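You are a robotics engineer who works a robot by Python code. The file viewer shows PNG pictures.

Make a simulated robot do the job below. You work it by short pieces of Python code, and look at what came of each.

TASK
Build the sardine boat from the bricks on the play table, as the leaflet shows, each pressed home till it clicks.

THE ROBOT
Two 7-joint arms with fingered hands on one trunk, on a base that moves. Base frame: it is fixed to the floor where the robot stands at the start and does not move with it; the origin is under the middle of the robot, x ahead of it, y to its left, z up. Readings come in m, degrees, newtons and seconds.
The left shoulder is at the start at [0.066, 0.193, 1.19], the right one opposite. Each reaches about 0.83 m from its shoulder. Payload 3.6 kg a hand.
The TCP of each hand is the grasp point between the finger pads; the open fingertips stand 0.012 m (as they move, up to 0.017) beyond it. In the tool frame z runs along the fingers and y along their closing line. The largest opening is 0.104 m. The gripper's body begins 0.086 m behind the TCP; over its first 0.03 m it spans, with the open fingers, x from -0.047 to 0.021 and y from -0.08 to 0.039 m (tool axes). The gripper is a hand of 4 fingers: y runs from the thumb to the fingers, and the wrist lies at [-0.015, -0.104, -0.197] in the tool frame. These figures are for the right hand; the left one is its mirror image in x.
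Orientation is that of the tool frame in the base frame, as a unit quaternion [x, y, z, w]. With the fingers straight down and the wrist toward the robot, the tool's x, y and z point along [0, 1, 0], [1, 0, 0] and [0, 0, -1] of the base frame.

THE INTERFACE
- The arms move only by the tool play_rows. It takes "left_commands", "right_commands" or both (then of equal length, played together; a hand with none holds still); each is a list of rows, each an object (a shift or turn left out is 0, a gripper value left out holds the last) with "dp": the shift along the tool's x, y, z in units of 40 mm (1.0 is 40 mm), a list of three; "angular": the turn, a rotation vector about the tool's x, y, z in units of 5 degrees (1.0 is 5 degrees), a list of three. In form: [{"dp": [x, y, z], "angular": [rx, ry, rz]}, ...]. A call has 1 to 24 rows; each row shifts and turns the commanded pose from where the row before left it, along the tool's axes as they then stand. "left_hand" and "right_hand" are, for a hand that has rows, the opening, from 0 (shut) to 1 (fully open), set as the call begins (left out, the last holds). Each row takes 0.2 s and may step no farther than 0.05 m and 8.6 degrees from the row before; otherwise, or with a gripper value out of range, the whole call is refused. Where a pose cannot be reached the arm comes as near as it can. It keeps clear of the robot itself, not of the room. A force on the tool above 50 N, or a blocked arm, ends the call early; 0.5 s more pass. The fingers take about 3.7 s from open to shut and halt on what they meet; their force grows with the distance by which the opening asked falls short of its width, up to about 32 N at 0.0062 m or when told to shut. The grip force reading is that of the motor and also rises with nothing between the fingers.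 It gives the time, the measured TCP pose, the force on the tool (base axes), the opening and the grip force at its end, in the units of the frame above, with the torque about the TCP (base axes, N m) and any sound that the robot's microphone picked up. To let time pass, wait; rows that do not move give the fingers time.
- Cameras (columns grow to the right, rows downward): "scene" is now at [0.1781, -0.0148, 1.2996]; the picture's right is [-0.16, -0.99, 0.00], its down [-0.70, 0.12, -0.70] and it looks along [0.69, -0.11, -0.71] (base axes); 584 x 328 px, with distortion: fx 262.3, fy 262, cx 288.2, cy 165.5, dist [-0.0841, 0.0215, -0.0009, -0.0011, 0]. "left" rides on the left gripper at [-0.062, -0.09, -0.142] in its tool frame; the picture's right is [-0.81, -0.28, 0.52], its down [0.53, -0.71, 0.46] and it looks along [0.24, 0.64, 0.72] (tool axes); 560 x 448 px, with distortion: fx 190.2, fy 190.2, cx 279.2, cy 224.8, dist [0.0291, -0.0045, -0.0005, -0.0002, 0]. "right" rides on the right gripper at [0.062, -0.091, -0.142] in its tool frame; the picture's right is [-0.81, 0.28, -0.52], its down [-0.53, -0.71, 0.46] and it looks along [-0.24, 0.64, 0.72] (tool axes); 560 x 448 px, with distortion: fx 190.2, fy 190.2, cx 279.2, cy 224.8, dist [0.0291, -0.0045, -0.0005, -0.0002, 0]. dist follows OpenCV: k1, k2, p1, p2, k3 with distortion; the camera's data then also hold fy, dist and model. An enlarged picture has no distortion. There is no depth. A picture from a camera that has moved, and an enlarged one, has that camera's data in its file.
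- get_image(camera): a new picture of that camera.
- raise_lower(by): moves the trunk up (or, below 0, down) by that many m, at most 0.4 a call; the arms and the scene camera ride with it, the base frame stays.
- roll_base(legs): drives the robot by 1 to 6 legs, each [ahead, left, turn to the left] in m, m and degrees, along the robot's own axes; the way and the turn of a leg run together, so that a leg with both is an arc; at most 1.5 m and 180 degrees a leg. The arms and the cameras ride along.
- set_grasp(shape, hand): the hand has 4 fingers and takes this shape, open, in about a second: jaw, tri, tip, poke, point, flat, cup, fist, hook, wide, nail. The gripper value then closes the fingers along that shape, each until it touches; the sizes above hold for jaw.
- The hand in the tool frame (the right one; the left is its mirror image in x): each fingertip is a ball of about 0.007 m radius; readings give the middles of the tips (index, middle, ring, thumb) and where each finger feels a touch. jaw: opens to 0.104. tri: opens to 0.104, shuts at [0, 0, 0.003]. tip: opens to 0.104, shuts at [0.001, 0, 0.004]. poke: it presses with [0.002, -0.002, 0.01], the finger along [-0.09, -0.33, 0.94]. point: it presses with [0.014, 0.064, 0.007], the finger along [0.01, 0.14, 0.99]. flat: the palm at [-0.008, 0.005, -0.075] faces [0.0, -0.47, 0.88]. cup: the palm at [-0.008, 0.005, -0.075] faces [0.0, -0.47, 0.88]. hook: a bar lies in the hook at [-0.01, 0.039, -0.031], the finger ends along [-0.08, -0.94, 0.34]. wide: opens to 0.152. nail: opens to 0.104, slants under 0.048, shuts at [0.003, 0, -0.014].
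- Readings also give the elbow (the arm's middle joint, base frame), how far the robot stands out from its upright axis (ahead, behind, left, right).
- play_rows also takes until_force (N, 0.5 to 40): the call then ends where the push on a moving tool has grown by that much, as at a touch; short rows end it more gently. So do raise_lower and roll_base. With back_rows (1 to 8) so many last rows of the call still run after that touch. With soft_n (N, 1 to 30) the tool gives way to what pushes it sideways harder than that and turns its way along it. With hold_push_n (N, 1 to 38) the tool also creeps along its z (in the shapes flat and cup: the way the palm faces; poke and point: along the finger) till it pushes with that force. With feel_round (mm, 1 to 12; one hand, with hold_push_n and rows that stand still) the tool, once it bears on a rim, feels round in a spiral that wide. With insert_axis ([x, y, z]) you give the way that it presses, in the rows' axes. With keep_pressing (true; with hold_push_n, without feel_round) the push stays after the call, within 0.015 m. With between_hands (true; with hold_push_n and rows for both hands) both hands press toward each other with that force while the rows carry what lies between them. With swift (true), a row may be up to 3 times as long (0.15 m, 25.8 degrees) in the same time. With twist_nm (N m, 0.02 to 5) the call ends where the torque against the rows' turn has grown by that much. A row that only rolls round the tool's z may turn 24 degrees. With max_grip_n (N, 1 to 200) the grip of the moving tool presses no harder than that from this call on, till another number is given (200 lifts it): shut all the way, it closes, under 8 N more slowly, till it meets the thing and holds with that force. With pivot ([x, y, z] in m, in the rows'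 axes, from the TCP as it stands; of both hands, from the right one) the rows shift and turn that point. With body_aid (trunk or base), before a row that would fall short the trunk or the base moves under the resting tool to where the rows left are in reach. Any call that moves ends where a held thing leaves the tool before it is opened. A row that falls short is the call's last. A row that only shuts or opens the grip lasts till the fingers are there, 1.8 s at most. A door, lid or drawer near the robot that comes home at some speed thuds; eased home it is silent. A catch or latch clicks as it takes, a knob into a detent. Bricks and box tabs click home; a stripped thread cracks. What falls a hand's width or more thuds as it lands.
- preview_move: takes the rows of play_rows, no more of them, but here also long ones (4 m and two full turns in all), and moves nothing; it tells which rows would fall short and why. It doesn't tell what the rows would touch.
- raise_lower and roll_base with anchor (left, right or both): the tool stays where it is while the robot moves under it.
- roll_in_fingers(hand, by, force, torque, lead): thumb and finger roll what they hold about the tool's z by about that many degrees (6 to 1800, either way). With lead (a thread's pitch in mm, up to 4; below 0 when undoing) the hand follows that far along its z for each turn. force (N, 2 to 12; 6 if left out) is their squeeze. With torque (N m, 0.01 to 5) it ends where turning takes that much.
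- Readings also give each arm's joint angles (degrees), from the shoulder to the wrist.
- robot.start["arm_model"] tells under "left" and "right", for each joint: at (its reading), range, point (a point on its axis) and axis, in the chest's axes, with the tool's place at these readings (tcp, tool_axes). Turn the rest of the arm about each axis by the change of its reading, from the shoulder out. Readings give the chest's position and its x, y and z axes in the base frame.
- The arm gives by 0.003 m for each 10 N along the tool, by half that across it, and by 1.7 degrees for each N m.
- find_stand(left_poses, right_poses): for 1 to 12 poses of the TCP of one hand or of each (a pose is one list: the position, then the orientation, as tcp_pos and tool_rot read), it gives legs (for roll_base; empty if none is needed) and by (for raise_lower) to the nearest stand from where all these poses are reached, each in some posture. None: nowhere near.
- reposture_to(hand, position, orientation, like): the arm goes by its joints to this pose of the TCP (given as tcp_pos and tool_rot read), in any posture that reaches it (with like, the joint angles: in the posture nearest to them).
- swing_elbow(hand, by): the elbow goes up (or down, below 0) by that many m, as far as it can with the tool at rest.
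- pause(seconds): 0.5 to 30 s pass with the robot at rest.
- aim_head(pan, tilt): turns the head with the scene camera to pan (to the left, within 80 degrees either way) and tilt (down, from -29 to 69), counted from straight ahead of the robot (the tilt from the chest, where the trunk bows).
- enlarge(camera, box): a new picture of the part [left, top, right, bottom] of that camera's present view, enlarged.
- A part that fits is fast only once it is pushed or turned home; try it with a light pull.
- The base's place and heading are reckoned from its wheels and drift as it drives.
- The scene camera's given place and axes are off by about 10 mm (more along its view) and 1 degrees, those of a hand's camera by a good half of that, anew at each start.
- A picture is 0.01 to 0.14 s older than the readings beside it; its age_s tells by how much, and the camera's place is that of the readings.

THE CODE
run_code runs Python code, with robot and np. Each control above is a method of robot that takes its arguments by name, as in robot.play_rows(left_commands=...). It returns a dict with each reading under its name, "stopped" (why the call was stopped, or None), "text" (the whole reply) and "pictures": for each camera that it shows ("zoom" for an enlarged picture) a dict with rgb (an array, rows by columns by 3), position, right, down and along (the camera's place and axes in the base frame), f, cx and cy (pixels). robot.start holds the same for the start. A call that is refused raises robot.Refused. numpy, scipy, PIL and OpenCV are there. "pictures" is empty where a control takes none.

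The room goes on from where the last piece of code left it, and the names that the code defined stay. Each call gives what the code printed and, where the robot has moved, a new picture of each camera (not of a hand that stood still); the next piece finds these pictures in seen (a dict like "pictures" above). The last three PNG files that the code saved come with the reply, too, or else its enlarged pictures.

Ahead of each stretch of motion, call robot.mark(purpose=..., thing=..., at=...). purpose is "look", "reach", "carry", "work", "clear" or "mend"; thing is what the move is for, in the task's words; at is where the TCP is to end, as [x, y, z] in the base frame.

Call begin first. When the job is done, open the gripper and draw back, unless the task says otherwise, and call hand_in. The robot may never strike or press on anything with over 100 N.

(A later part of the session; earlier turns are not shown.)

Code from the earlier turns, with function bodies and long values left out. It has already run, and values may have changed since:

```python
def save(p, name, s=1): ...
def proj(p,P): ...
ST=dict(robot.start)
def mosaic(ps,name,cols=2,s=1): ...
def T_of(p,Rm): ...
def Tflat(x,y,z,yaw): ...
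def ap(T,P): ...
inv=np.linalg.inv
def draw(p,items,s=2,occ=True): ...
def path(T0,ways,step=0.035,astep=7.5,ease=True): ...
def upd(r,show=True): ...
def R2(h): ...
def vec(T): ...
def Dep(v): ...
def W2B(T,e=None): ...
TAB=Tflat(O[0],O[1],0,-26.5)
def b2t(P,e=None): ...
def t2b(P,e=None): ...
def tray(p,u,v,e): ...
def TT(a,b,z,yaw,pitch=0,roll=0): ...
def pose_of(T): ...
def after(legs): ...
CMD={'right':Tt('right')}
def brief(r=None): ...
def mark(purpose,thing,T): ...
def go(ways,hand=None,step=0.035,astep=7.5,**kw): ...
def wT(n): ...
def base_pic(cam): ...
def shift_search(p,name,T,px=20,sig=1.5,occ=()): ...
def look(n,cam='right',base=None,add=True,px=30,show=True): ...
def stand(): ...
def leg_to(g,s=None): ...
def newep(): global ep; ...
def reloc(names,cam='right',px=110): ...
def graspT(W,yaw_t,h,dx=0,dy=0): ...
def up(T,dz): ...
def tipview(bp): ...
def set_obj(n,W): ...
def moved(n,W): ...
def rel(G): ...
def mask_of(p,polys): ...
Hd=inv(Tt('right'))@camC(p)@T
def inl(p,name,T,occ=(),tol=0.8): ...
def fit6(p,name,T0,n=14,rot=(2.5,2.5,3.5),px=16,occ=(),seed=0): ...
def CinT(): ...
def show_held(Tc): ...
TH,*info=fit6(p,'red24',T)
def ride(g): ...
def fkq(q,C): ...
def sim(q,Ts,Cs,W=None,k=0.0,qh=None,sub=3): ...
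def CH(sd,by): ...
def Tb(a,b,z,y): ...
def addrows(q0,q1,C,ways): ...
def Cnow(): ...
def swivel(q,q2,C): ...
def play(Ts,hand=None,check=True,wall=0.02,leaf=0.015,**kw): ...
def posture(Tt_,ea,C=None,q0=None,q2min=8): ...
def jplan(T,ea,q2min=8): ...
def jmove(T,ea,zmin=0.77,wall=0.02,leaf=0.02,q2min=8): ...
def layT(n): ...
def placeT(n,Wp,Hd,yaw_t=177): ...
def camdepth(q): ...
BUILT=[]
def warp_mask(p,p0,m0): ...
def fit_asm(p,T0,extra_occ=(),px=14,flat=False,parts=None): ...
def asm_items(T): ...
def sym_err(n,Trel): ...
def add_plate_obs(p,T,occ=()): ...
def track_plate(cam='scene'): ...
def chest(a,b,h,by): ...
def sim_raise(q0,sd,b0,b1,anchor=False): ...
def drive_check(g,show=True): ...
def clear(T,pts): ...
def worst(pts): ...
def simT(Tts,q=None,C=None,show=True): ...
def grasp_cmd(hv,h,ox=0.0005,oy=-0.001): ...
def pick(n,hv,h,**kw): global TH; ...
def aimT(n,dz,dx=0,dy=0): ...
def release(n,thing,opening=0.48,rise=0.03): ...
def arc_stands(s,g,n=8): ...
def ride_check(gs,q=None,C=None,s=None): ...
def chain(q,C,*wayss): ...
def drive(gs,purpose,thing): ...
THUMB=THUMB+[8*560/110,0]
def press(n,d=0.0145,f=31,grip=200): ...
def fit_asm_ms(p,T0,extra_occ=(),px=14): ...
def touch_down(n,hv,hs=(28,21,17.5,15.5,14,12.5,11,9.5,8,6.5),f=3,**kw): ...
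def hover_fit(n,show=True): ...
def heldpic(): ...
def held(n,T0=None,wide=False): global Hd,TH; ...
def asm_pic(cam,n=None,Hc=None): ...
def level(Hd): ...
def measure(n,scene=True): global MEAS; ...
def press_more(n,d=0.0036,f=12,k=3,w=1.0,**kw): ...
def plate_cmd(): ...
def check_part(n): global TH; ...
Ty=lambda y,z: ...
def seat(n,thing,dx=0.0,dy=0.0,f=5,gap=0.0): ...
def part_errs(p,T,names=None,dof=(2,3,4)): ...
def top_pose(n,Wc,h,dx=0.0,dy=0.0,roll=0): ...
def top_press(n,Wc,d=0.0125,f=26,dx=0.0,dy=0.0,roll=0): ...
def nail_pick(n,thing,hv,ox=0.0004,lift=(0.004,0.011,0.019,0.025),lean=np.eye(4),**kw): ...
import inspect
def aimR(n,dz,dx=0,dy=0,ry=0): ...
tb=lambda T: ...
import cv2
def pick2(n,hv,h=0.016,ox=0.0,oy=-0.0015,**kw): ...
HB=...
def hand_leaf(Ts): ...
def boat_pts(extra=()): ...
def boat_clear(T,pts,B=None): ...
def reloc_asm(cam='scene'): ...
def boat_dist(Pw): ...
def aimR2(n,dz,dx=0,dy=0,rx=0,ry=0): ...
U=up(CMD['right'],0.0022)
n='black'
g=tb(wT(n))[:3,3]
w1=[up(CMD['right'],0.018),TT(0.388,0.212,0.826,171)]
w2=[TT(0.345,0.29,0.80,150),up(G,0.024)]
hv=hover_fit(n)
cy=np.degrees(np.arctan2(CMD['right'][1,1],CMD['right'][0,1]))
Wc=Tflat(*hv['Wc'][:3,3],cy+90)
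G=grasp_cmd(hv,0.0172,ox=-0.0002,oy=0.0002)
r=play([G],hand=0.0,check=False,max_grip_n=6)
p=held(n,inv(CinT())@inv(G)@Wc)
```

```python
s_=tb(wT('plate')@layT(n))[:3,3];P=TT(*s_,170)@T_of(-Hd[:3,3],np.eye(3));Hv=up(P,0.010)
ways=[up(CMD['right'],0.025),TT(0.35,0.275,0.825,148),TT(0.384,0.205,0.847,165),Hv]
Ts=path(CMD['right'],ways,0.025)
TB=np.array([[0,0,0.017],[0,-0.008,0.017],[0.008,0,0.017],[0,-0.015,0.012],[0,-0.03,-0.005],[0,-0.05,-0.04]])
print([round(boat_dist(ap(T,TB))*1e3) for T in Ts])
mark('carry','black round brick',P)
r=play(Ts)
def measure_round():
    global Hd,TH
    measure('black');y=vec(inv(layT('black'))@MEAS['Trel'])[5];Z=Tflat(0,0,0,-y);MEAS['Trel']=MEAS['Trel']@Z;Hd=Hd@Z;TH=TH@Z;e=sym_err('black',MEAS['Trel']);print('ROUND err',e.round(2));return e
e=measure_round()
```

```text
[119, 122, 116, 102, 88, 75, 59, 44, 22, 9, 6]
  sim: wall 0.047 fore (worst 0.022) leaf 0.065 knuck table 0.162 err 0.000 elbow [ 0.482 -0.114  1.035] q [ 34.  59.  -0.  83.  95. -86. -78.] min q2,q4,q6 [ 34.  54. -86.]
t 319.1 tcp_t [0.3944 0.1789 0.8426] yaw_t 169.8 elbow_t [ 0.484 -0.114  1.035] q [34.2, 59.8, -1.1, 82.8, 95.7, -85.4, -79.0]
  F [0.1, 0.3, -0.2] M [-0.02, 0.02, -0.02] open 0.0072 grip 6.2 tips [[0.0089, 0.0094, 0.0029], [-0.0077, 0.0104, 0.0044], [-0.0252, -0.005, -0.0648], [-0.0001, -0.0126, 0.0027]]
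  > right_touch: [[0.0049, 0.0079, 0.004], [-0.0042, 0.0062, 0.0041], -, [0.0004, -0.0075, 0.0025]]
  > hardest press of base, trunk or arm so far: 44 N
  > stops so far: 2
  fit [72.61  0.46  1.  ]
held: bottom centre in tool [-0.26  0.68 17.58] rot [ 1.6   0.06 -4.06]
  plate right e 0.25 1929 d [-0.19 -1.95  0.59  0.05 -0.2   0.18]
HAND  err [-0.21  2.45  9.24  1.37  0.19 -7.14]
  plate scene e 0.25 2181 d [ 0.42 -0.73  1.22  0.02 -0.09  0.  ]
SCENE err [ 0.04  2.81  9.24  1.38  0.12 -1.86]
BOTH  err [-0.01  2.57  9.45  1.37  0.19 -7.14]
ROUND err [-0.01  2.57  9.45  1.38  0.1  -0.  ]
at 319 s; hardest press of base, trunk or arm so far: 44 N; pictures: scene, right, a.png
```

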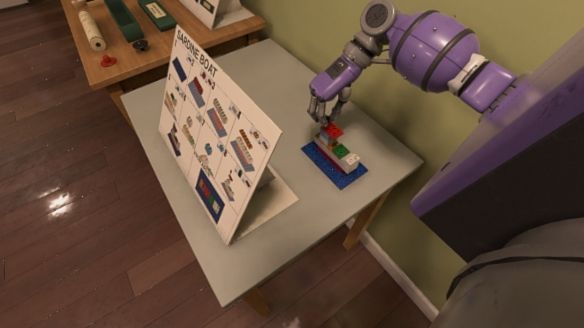

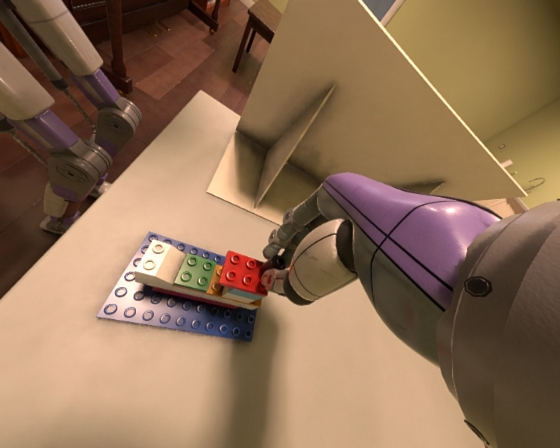

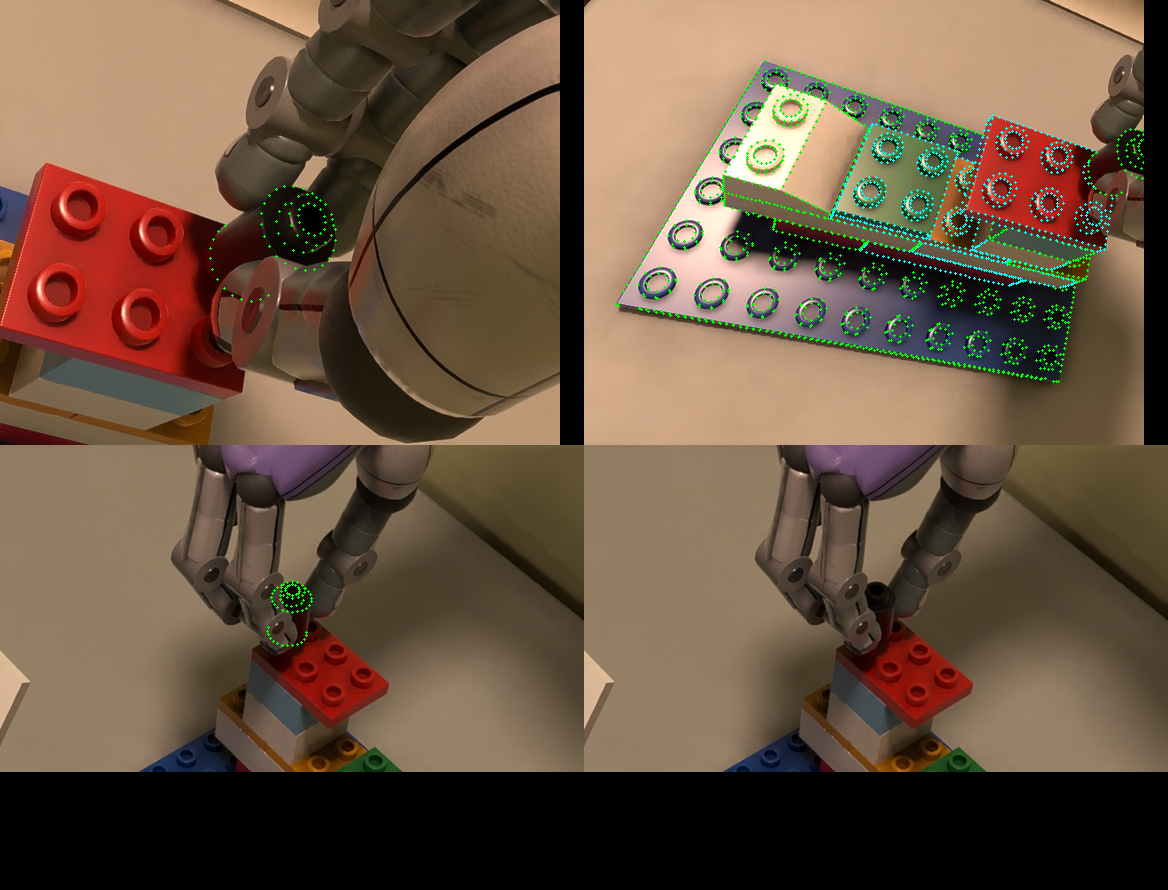

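```python
def shiftP(dx,dy,dz,T0=None):
    T=(CMD['right'] if T0 is None else T0).copy();T[:3,3]+=wT('plate')[:3,:3]@np.array([dx,dy,dz])*1e-3;return T
mark('work','black round brick',shiftP(0,-2.65,-9.5))
r=play([shiftP(0,-2.0,-1.6),shiftP(0,-2.65,-3.7)],check=False);e=measure_round()
```

```text
t 320.0 tcp_t [0.3927 0.1799 0.8366] yaw_t 169.8 elbow_t [ 0.483 -0.114  1.036] q [34.1, 59.4, -1.4, 82.8, 95.3, -85.1, -79.0]
  F [1.1, 0.2, 0.0] M [0.03, -0.04, -0.04] open 0.0072 grip 5.9 tips [[0.0089, 0.0094, 0.0029], [-0.0077, 0.0104, 0.0044], [-0.0252, -0.005, -0.0648], [-0.0001, -0.0126, 0.0027]]
  > right_touch: [[0.0056, 0.0063, 0.0041], [-0.0042, 0.0069, 0.0038], -, [-0.0001, -0.007, 0.0034]]
  > hardest press of base, trunk or arm so far: 44 N
  > stops so far: 2
  fit [72.19  0.42  2.  ]
held: bottom centre in tool [ 0.33 -0.28 15.79] rot [ 1.14 -0.25 -1.33]
  plate right e 0.25 1910 d [-0.5  -0.5  -1.16  0.01 -0.11  0.03]
HAND  err [ 1.    1.12  6.47  0.96  0.43 -9.9 ]
  plate scene e 0.25 2184 d [ 0.42 -0.72  1.22  0.02 -0.09 -0.  ]
SCENE err [ 1.6  -0.94  6.47  0.96  0.43 -9.89]
ROUND err [ 1.    1.12  6.47  0.99  0.35 -0.  ]
at 320 s; hardest press of base, trunk or arm so far: 44 N; pictures: scene, right, a.png
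```

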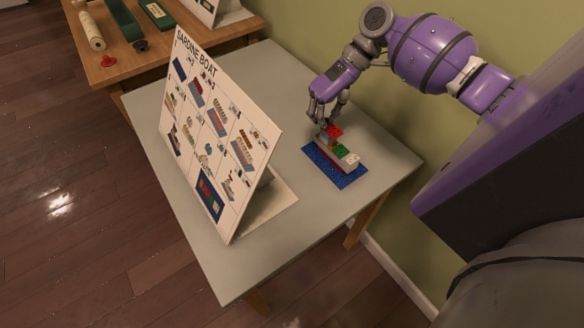

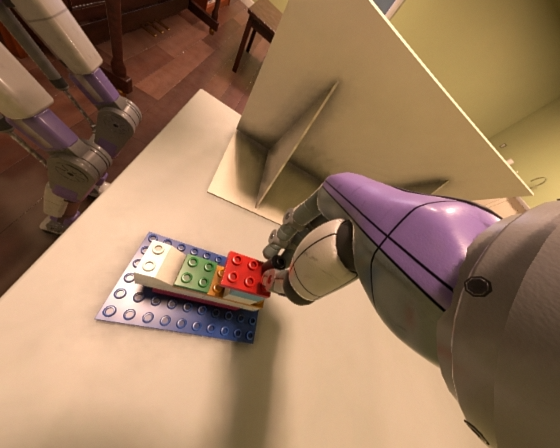

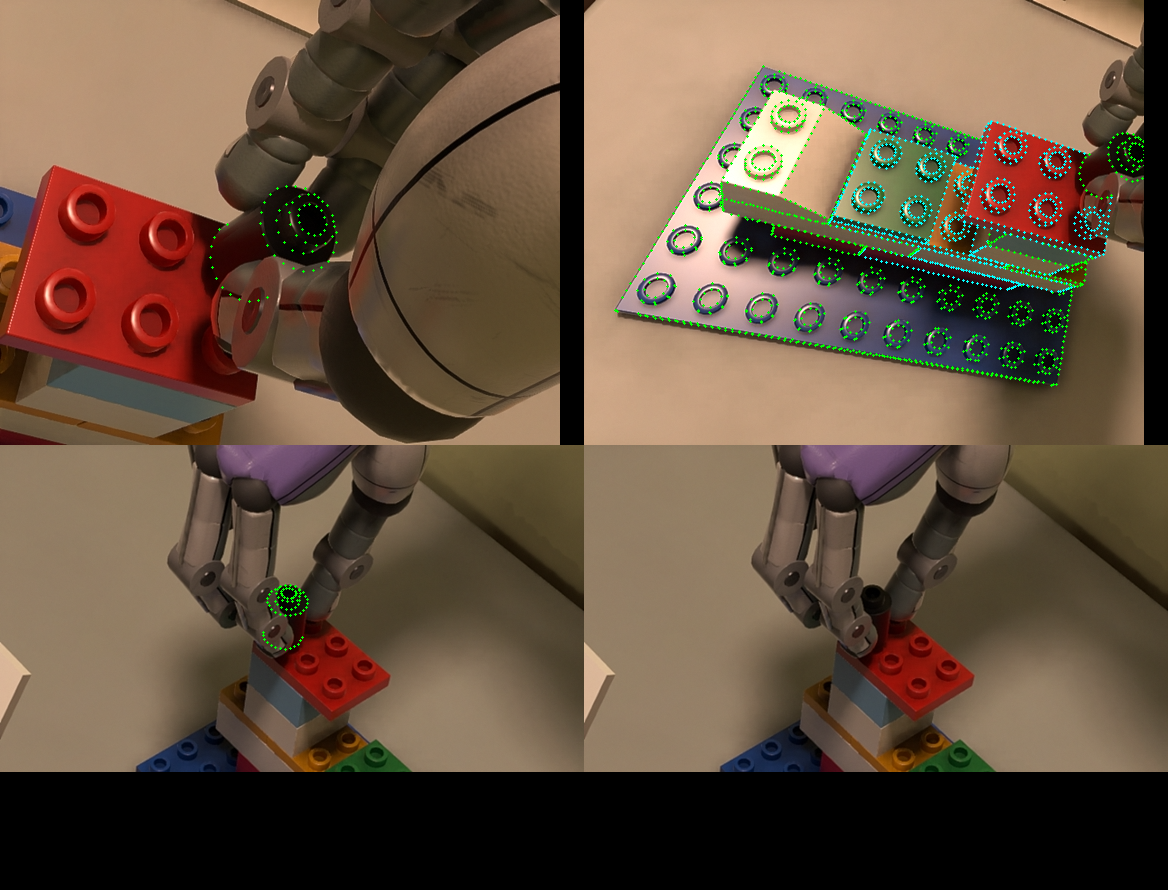

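```python
r=play([shiftP(-0.5,-0.1,z) for z in (-0.2,-1.2,-2.3,-3.4,-4.6,-5.8,-7.0,-8.0)],until_force=8,check=False,max_grip_n=10);e=measure_round()
```

```text
t 321.9 tcp_t [0.3921 0.1796 0.8332] yaw_t 169.8 elbow_t [ 0.48  -0.113  1.034] q [34.3, 58.9, -1.8, 82.2, 95.0, -84.8, -79.6]
  F [0.0, -1.3, 6.1] M [-0.05, -0.01, 0.01] open 0.007 grip 9.7 tips [[0.0089, 0.0094, 0.0029], [-0.0093, 0.0093, 0.004], [-0.0252, -0.0033, -0.0665], [-0.0001, -0.0126, 0.0027]]
  > right_touch: [[0.0058, 0.0055, 0.0037], [-0.0051, 0.0064, 0.0045], -, [0.0005, -0.0095, 0.0052]]
  > hardest press of base, trunk or arm so far: 44 N
  > stops so far: 2
  fit [73.24  0.28 10.  ]
held: bottom centre in tool [ 0.81 -1.8  14.13] rot [ 2.59 -0.1   4.32]
  plate right e 0.26 1915 d [ 1.06 -1.32  0.71  0.03 -0.22 -0.03]
HAND  err [  1.17   1.89   3.61   2.33   0.38 -15.41]
  plate scene e 0.25 2162 d [ 0.56 -0.35  1.31  0.05 -0.08 -0.13]
SCENE err [  1.84  -1.59   3.61   2.35   0.27 -10.16]
ROUND err [ 1.17  1.89  3.61  2.36  0.07 -0.  ]
at 322 s; hardest press of base, trunk or arm so far: 44 N; pictures: scene, right, a.png
```

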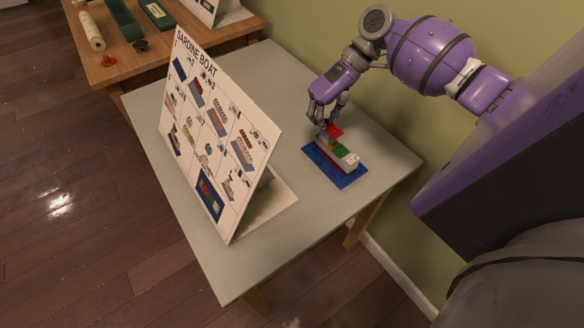

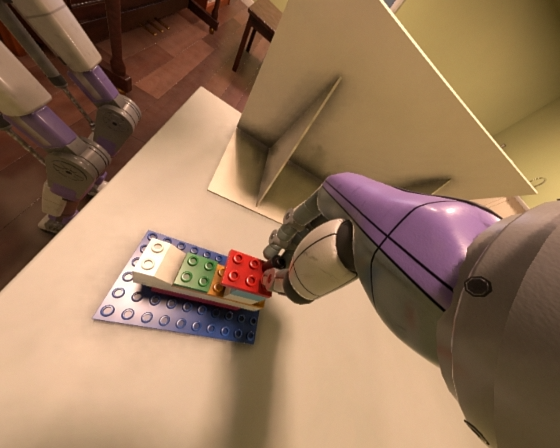

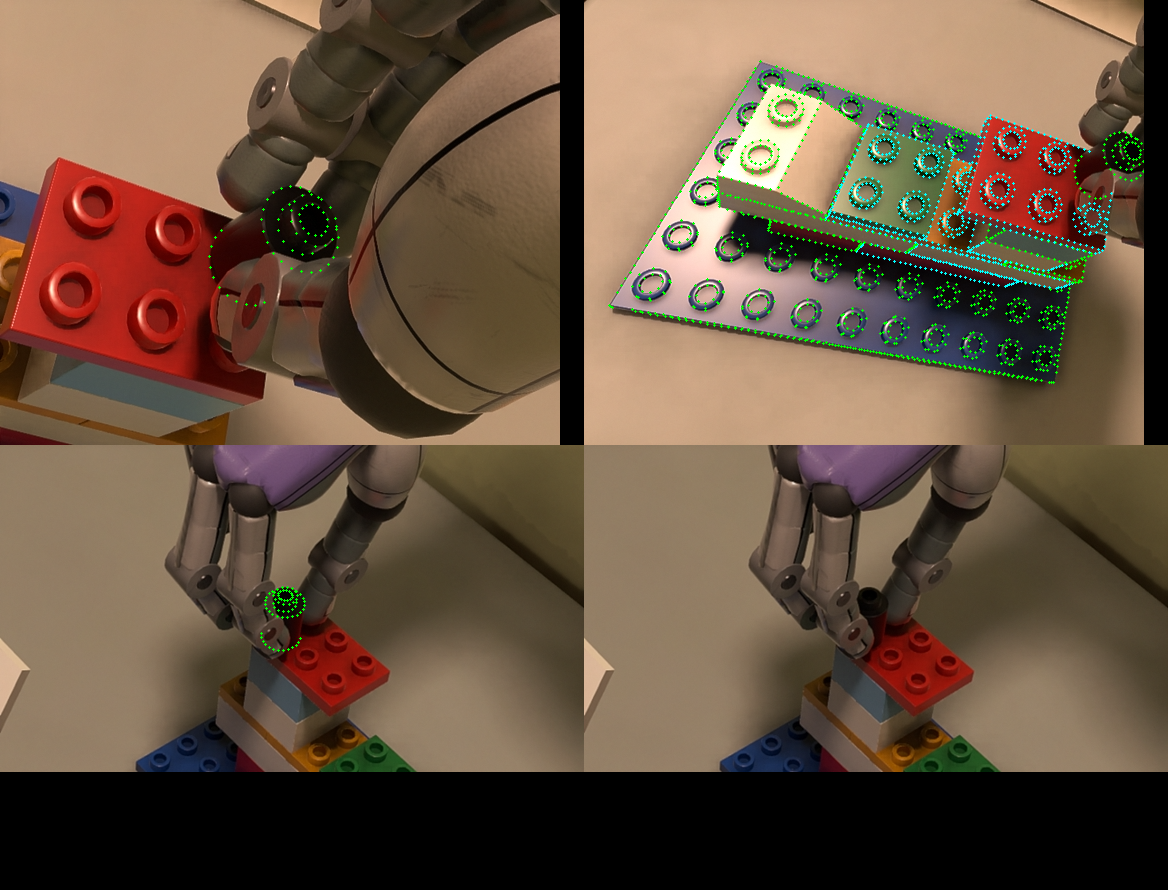

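```python
mark('work','black round brick',shiftP(0,0,4.2))
U=shiftP(0,0.3,4.2)
r=play([shiftP(0,0.1,1.0),shiftP(0,0.2,1.8),shiftP(0,0.3,2.0),U],hand=0.17,check=False)
e=measure_round()
```

```text
t 323.2 tcp_t [0.3915 0.1788 0.8335] yaw_t 169.8 elbow_t [ 0.482 -0.112  1.034] q [34.2, 59.1, -1.7, 82.4, 95.1, -84.9, -79.2]
  F [-0.1, -0.1, -0.5] M [0.01, 0.0, -0.03] open 0.0176 grip 0.0 tips [[0.0091, 0.0158, 0.0044], [-0.009, 0.015, 0.0045], [-0.0255, -0.0054, -0.063], [0.0002, -0.0181, 0.0029]]
  > hardest press of base, trunk or arm so far: 44 N
  > stops so far: 2
  fit [72.05  0.32  1.  ]
held: bottom centre in tool [ 0.86 -1.93 15.57] rot [ 3.25 -0.04  1.97]
  plate right e 0.25 1919 d [ 0.02 -0.49  0.18  0.04 -0.21 -0.03]
HAND  err [  1.33   2.     3.66   3.03   0.09 -13.08]
  plate scene e 0.25 2167 d [ 0.5  -0.39  1.27  0.04 -0.08 -0.14]
SCENE err [  2.06  -1.67   3.66   3.03   0.05 -11.39]
ROUND err [ 1.33  2.    3.66  3.02 -0.26 -0.  ]
at 323 s; hardest press of base, trunk or arm so far: 44 N; pictures: scene, right, a.png
```

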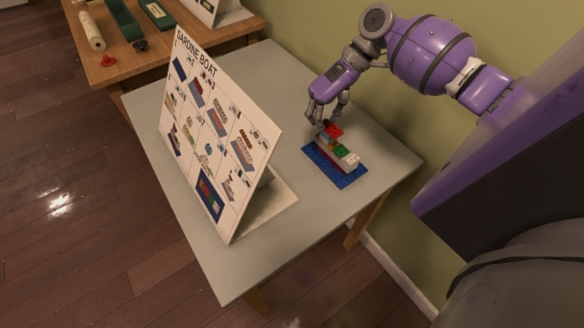

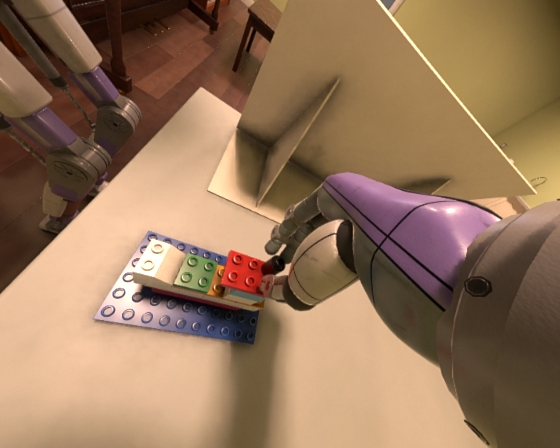

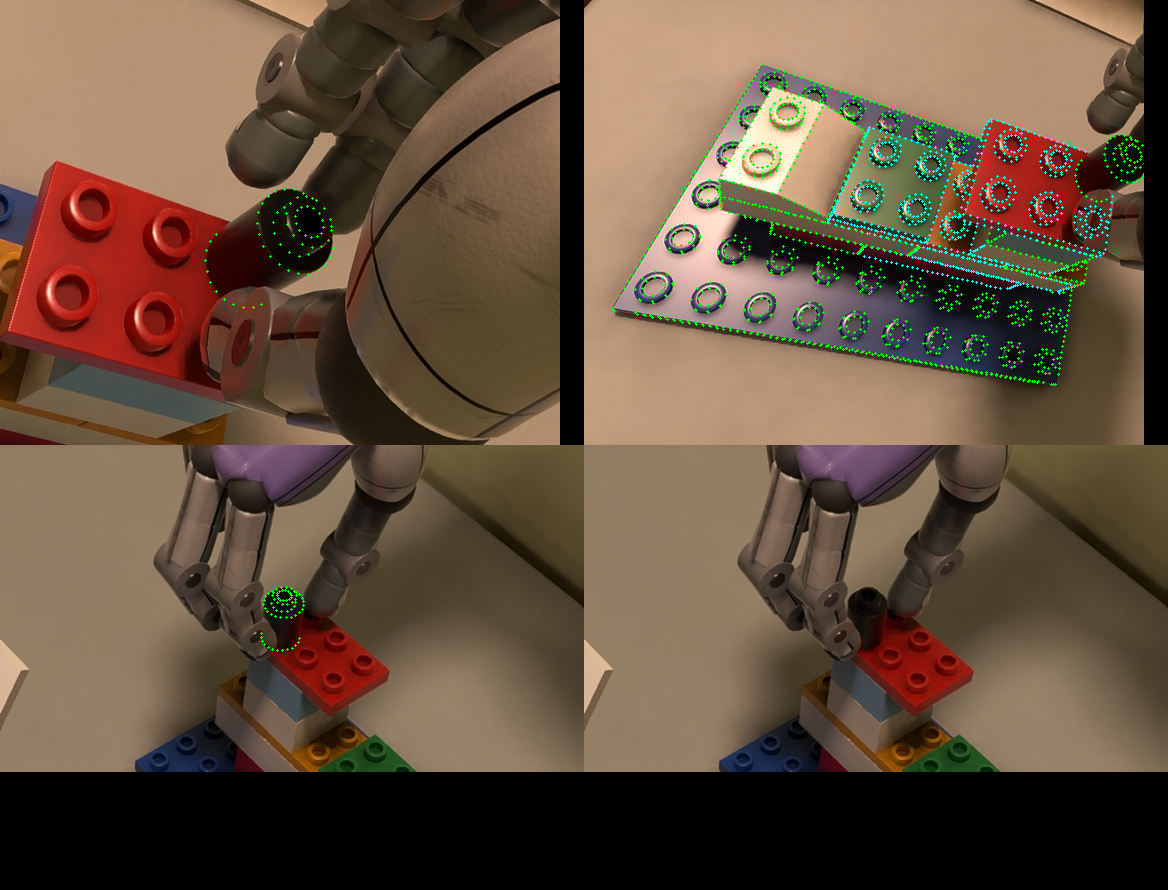

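```python
U=shiftP(-0.1,0.5,0.8)
r=play([U],hand=0.0,check=False,max_grip_n=14)
if ST['right_grip_force']<10: r=play([U],hand=0.0,check=False)
r=play([shiftP(0,0.1,z) for z in (-1,-2,-3,-4,-4.8)],until_force=11,check=False);e=measure_round()
```

```text
t 324.5 tcp_t [0.3917 0.1787 0.834 ] yaw_t 169.8 elbow_t [ 0.48  -0.116  1.036] q [34.2, 59.2, -1.6, 82.5, 95.1, -84.9, -79.2]
  F [-0.4, 0.1, -0.5] M [-0.03, 0.03, -0.01] open 0.0092 grip 10.7 tips [[0.0095, 0.0101, 0.0045], [-0.0093, 0.0093, 0.0032], [-0.0249, -0.0068, -0.0607], [0.0003, -0.0123, 0.0023]]
  > right_touch: [[0.0053, 0.0062, 0.0044], [-0.0056, 0.0061, 0.0023], -, [-0.0004, -0.0072, 0.0028]]
  > hardest press of base, trunk or arm so far: 44 N
  > stops so far: 2
t 325.7 tcp_t [0.3936 0.1788 0.8324] yaw_t 169.8 elbow_t [ 0.482 -0.115  1.033] q [34.1, 59.0, -1.6, 82.1, 95.1, -84.8, -79.7]
  F [-0.4, 1.4, 4.6] M [0.03, 0.03, 0.04] open 0.0084 grip 14.4 tips [[0.0095, 0.0101, 0.0045], [-0.0093, 0.0093, 0.0032], [-0.0256, -0.004, -0.0658], [0.0003, -0.0123, 0.0023]]
  > right_touch: [[0.0056, 0.0062, 0.004], [-0.005, 0.0067, 0.0039], -, [-0.0008, -0.007, 0.0022]]
  > hardest press of base, trunk or arm so far: 44 N
  > stops so far: 2
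  fit [77.77  0.41  1.  ]
held: bottom centre in tool [-0.98  1.31 18.2 ] rot [  1.7   -0.4  -13.66]
  plate right e 0.25 1914 d [-0.91 -0.77 -0.06  0.06 -0.12 -0.05]
HAND  err [-0.52 -0.35 -0.51  1.5   0.54  2.67]
  plate scene e 0.25 2168 d [-0.14 -0.45  1.27  0.07 -0.09 -0.24]
SCENE err [-0.31  0.06 -0.51  1.5   0.54  2.67]
BOTH  err [-0.31 -0.22 -0.28  1.5   0.54  2.67]
ROUND err [-0.31 -0.22 -0.28  1.49  0.57  0.  ]
at 326 s; hardest press of base, trunk or arm so far: 44 N; pictures: scene, right, a.png
```

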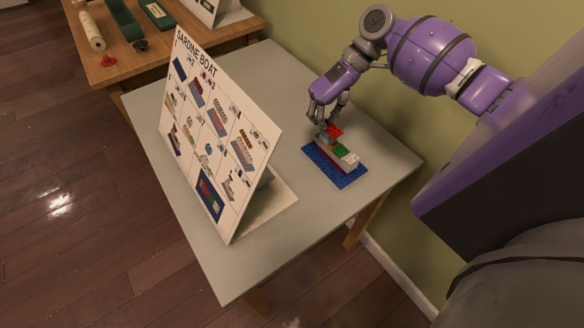

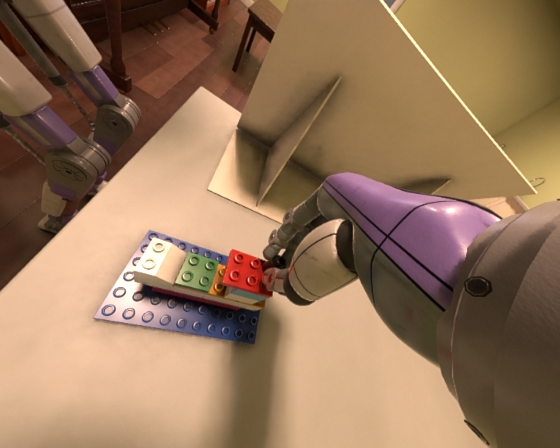

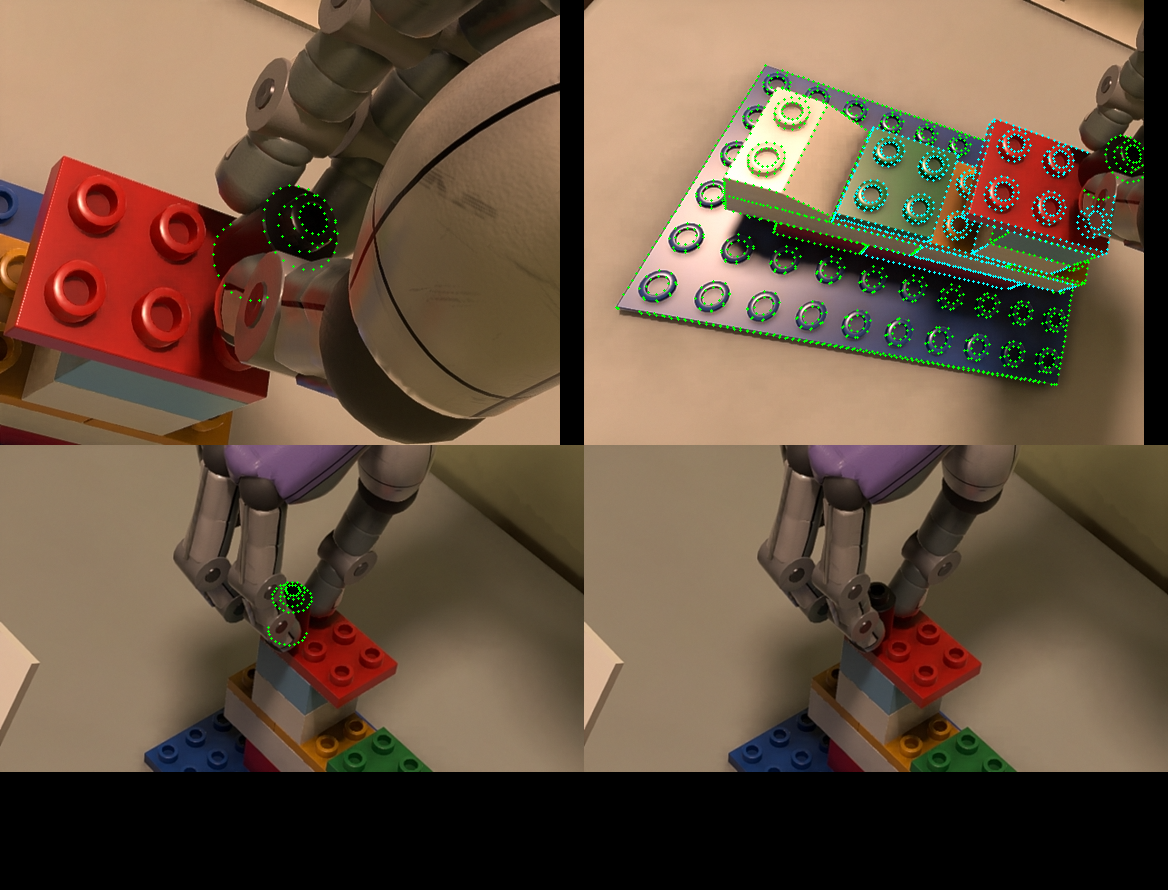

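```python
r=play([shiftP(0,0,z) for z in (-1,-2,-2.8)],until_force=9,check=False,max_grip_n=18);e=measure_round()
```

```text
t 326.6 tcp_t [0.3935 0.1786 0.8319] yaw_t 169.8 elbow_t [ 0.482 -0.112  1.036] q [34.3, 58.8, -1.8, 81.9, 94.9, -84.8, -79.8]
  F [-0.2, -2.9, 10.1] M [-0.03, 0.02, 0.01] open 0.0079 grip 18.1 tips [[0.009, 0.0082, 0.005], [-0.0104, 0.0093, 0.0028], [-0.0256, -0.004, -0.0658], [0.0003, -0.0123, 0.0023]]
  > right_touch: [[0.0047, 0.0049, 0.0044], [-0.0062, 0.0059, 0.004], -, [0.0, -0.0085, 0.0045]]
  > heard: click
  > hardest press of base, trunk or arm so far: 44 N
  > stops so far: 2
  fit [73.83  0.31  2.  ]
held: bottom centre in tool [-1.11  0.95 17.38] rot [  1.33   0.06 -13.88]
  plate right e 0.25 1910 d [-0.94 -0.74 -0.02  0.09 -0.17 -0.04]
HAND  err [-0.39 -0.1  -0.21  1.01  0.22  2.87]
  plate scene e 0.25 2161 d [-0.05 -0.4   1.21  0.1  -0.13 -0.25]
SCENE err [-0.18 -0.23 -0.21  1.01  0.22  2.91]
BOTH  err [-0.36 -0.12 -0.29  1.01  0.22  2.87]
ROUND err [-0.36 -0.12 -0.29  1.    0.24  0.  ]
at 327 s; hardest press of base, trunk or arm so far: 44 N; pictures: scene, a.png
```

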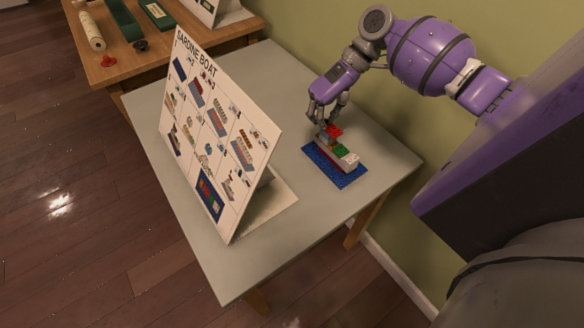

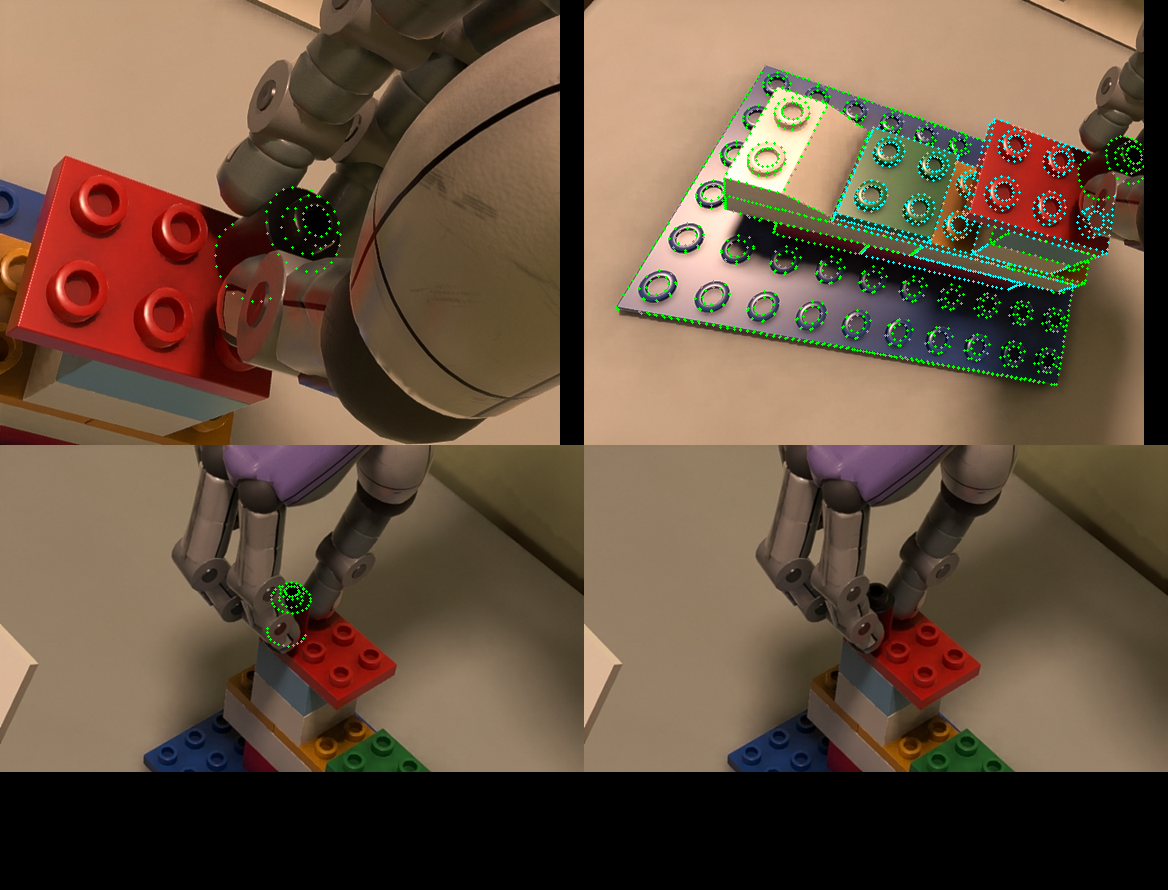

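```python
mark('clear','black round brick',shiftP(0,0,32))
r=play([shiftP(0,0,z) for z in (1.2,2.3,2.9,3.5,5.0)],hand=0.3,check=False);e=measure_round();BUILT.append('black')
cur=tb(CMD['right']);q=ST['right_joint angles'];C=Cnow()
for ways in ([up(cur,0.022),Tb(0.37,0.27,0.87,150)],[up(cur,0.022),Tb(0.33,0.10,0.87,165),Tb(0.28,-0.02,0.86,160)],[up(cur,0.022),Tb(0.34,0.12,0.865,175),Tb(0.29,0.0,0.86,180)]):
    q1=chain(q,C,ways);print(hand_leaf([W2B(TAB)@T for T in path(cur,ways)]),boat_dist(ap(W2B(TAB)@ways[-1],HB)))
```

```text
t 328.1 tcp_t [0.3934 0.1788 0.8321] yaw_t 169.8 elbow_t [ 0.48  -0.116  1.034] q [34.2, 58.9, -1.7, 82.1, 94.9, -84.8, -79.5]
  F [0.1, 0.6, -0.7] M [-0.01, -0.01, 0.01] open 0.0317 grip 0.3 tips [[0.0091, 0.0226, 0.0041], [-0.0092, 0.0225, 0.0027], [-0.0253, -0.0078, -0.0554], [0.0005, -0.024, 0.0029]]
  > hardest press of base, trunk or arm so far: 44 N
  > stops so far: 2
  fit [86.46  0.42  4.  ]
held: bottom centre in tool [-0.86  0.73 17.35] rot [ -0.11  -0.23 -28.87]
  plate right e 0.25 1909 d [ 0.32 -0.84 -1.17  0.09 -0.17 -0.1 ]
HAND  err [-0.25 -0.06 -0.04 -0.15  0.64 17.86]
  plate scene e 0.25 2152 d [-0.14 -0.49  1.29  0.03 -0.11 -0.24]
SCENE err [ 0.07 -0.55 -0.04 -0.19  0.62  9.36]
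BOTH  err [-0.32 -0.18 -0.35 -0.15  0.64 17.86]
ROUND err [-0.32 -0.18 -0.35 -0.24  0.61  0.  ]
  sim: wall 0.045 fore (worst 0.021) leaf 0.112 knuck table 0.240 err 0.000 elbow [ 0.455 -0.056  1.032] q [ 53.  54. -10.  76.  84. -80. -58.] min q2,q4,q6 [ 54.  76. -86.]
0.11265710392172397 0.048346313486573436
  sim: wall 0.044 fore (worst 0.022) leaf 0.056 knuck table 0.228 err 0.000 elbow [ 0.456 -0.319  1.018] q [-21.  41.  37. 140.  83. -77. -51.] min q2,q4,q6 [ 41.  84. -86.]
0.06688547036203106 0.10668286126068358
  sim: wall 0.045 fore (worst 0.022) leaf 0.058 knuck table 0.237 err 0.000 elbow [ 0.485 -0.258  1.029] q [-12.  51.  30. 131.  92. -83. -66.] min q2,q4,q6 [ 51.  84. -86.]
0.06235069788410679 0.09028796618264014
at 328 s; hardest press of base, trunk or arm so far: 44 N; pictures: scene, right, a.png
```

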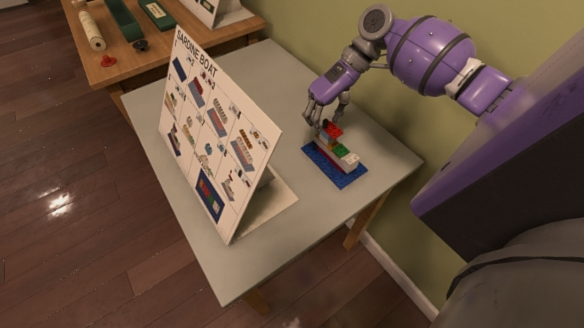

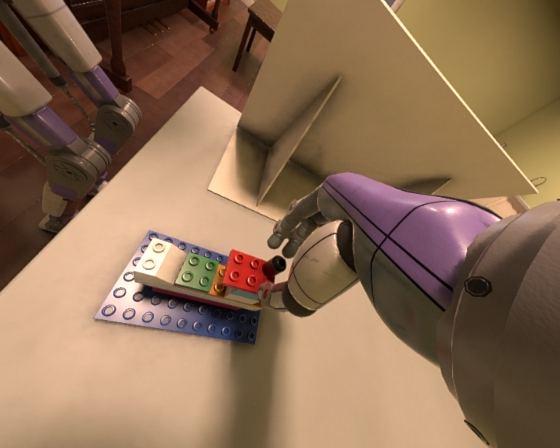

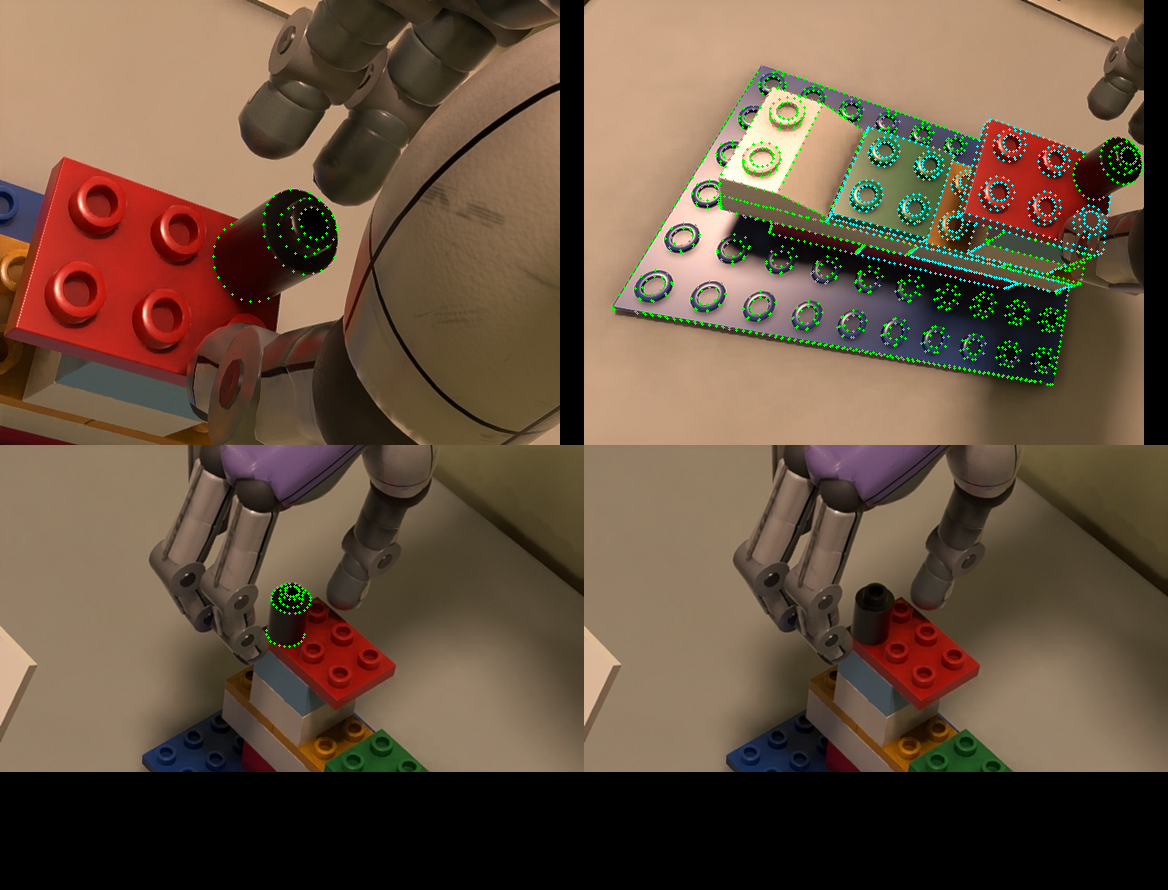

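```python
E=TT(0.378,0.172,0.895,170);mark('clear','sardine boat',E)
r=go([up(CMD['right'],0.025),E],step=0.016,hand=0.7)
ims=[]
for cam in ('scene','right'):
    p,T=asm_pic(cam);part_errs(p,T,BUILT);ims+=[p,draw(p,asm_items(T),1)]
mosaic(ims,'a.png',2)
```

```text
sim: wall 0.042 fore (worst 0.021) leaf 0.106 knuck table 0.234 err 0.000 elbow [ 0.495 -0.118  1.056] q [ 33.  64.   3.  92.  99. -88. -70.] min q2,q4,q6 [ 60.  83. -88.]
t 329.8 tcp_t [0.3796 0.171  0.895 ] yaw_t 169.8 elbow_t [ 0.494 -0.12   1.057] q [32.3, 63.7, 3.4, 91.7, 98.9, -87.5, -70.4]
  F [-0.8, 0.3, -1.1] M [0.0, -0.01, 0.01] open 0.0721 grip 0.2 tips [[0.0093, 0.0433, 0.0037], [-0.0092, 0.0432, 0.0039], [-0.0253, -0.0078, -0.0554], [0.0001, -0.0439, 0.004]]
  > hardest press of base, trunk or arm so far: 44 N
  > stops so far: 2
  plate scene e 0.25 2199 d [-0.06 -0.37  1.43  0.07 -0.08 -0.24]
   red24 dz,rx,ry [ 0.92  1.29 -0.05] e 0.00 70
   red22 dz,rx,ry [1.1  1.22 1.33] e 0.24 47
   w24a dz,rx,ry [-0.82 -1.98 -0.31] e 0.08 70
   w24b dz,rx,ry [-0.02 -0.    0.94] e 0.26 104
   or24 dz,rx,ry [-0.03 -0.65 -0.46] e 0.27 155
   or22 dz,rx,ry [0.22 0.47 0.49] e 0.30 61
   green dz,rx,ry [-0.    0.06 -0.12] e 0.25 233
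   slope dz,rx,ry [-0.21  0.15 -0.05] e 0.25 182
   w22 dz,rx,ry [-1.18 -2.61 -1.54] e 0.26 42
   lblue dz,rx,ry [ 0.41 -0.17 -0.24] e 0.07 48
   red23 dz,rx,ry [ 0.08  0.18 -0.15] e 0.25 272
   black dz,rx,ry [0.38 1.55 0.67] e 0.49 67
  plate right e 0.26 2115 d [ 0.78 -0.17 -0.16  0.11 -0.25 -0.21]
   red24 dz,rx,ry [-0.44  0.03  1.99] e 0.02 70
   red22 dz,rx,ry [-0.97  0.06  0.66] e 0.03 42
   w24a dz,rx,ry [-0.75  0.35 -0.95] e 0.02 69
   w24b dz,rx,ry [-1.17  0.46  0.12] e 0.02 67
   or24 dz,rx,ry [-0.3   0.32 -1.08] e 0.39 135
   or22 dz,rx,ry [-0.24  0.02 -0.32] e 0.23 40
   green dz,rx,ry [-0.18  0.95  0.74] e 0.48 234
   slope dz,rx,ry [-0.92  0.4   0.94] e 0.27 166
   w22 dz,rx,ry [-0.17  0.06 -0.12] e 0.01 46
   lblue dz,rx,ry [-0.06  0.32 -1.22] e 0.22 41
   red23 dz,rx,ry [ 0.37 -0.36  0.34] e 0.27 275
   black dz,rx,ry [ 0.57 -0.56  0.79] e 0.22 53
at 330 s; hardest press of base, trunk or arm so far: 44 N; pictures: scene, right, a.png
```

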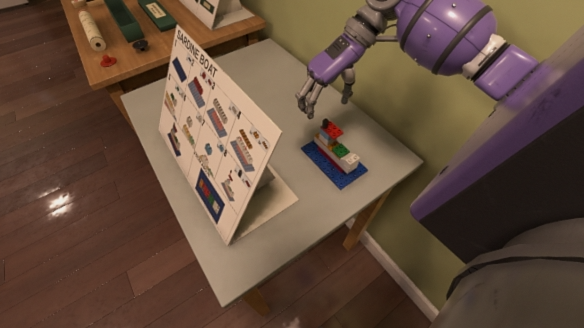

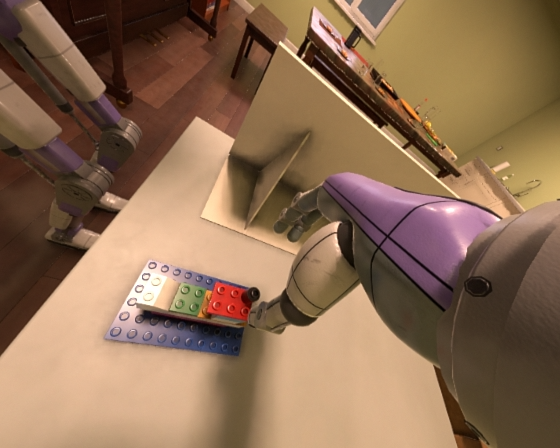

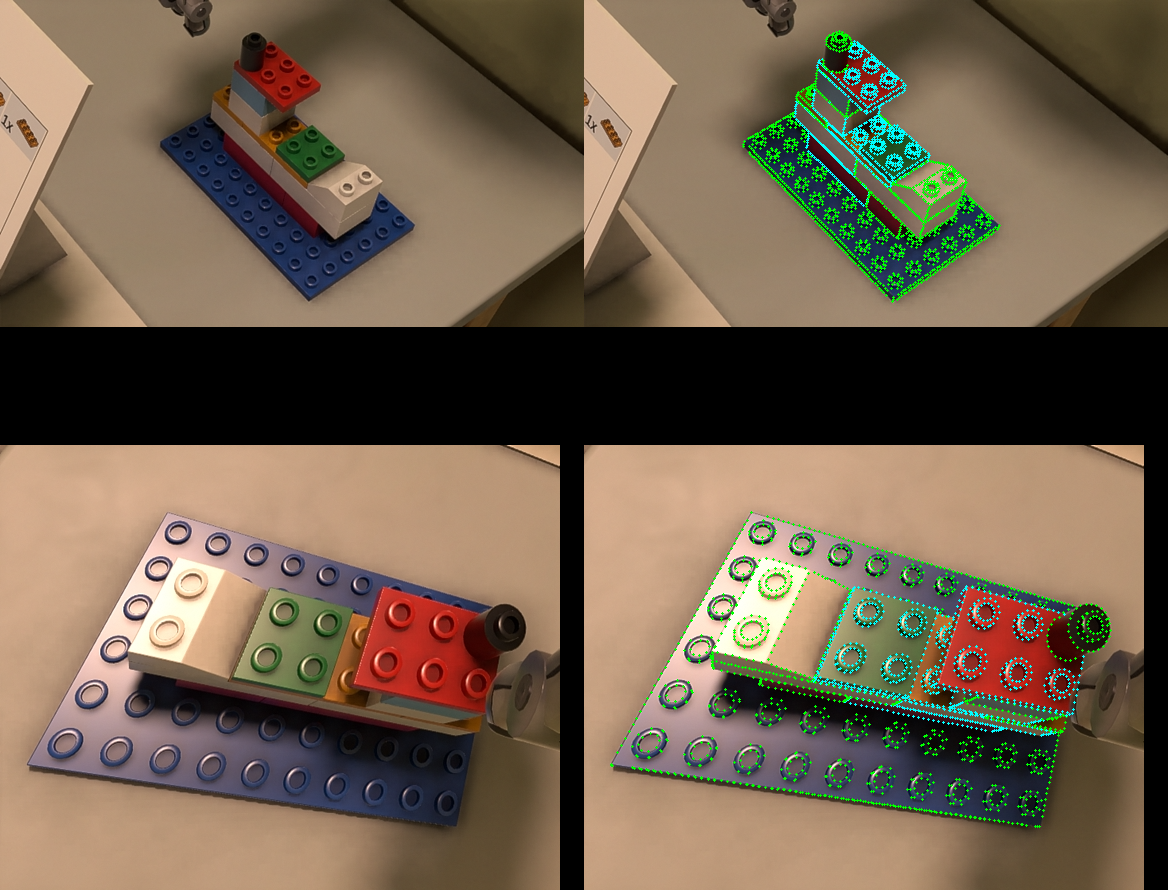

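```python
a=robot.enlarge(camera='scene',box=[285,112,383,167])['pictures']['zoom']['rgb']
b=robot.enlarge(camera='scene',box=[285,137,383,192])['pictures']['zoom']['rgb']
g=lambda x:cv2.resize((255*(x/255.)**0.65).astype(np.uint8),None,fx=1.8,fy=1.8,interpolation=cv2.INTER_CUBIC)
save(np.vstack([g(a),g(b)]),'a.png')
# rectify the leaflet's lower half from tiles
W_=W2B(TAB);O=np.array([0.064,0.53,0.719]);U_=np.array([0,-1.,0]);V_=np.array([0.216-0.064,0,0.987-0.719]);V_/=np.linalg.norm(V_)
s=3200;uu,vv=np.meshgrid(np.arange(0,0.44,1/s),np.arange(0.2,-0.01,-1/s));X=ap(W_,(O+uu[...,None]*U_+vv[...,None]*V_).reshape(-1,3))
out=np.zeros(uu.shape+(3,),np.uint8)
for cx,cy in ((175,95),(190,140),(215,180),(225,220),(240,150)):
    z=robot.enlarge(camera='scene',box=[cx-49,cy-27,cx+49,cy+28])['pictures']['zoom'];m=proj(z,X).reshape(uu.shape+(2,)).astype(np.float32)
    ok=(m[...,0]>1)&(m[...,0]<z['rgb'].shape[1]-2)&(m[...,1]>1)&(m[...,1]<z['rgb'].shape[0]-2);out[ok]=cv2.remap(z['rgb'],m[...,0],m[...,1],cv2.INTER_CUBIC)[ok]
save(out,'b.png')
```

```text
at 330 s; hardest press of base, trunk or arm so far: 44 N; pictures: a.png, b.png
```

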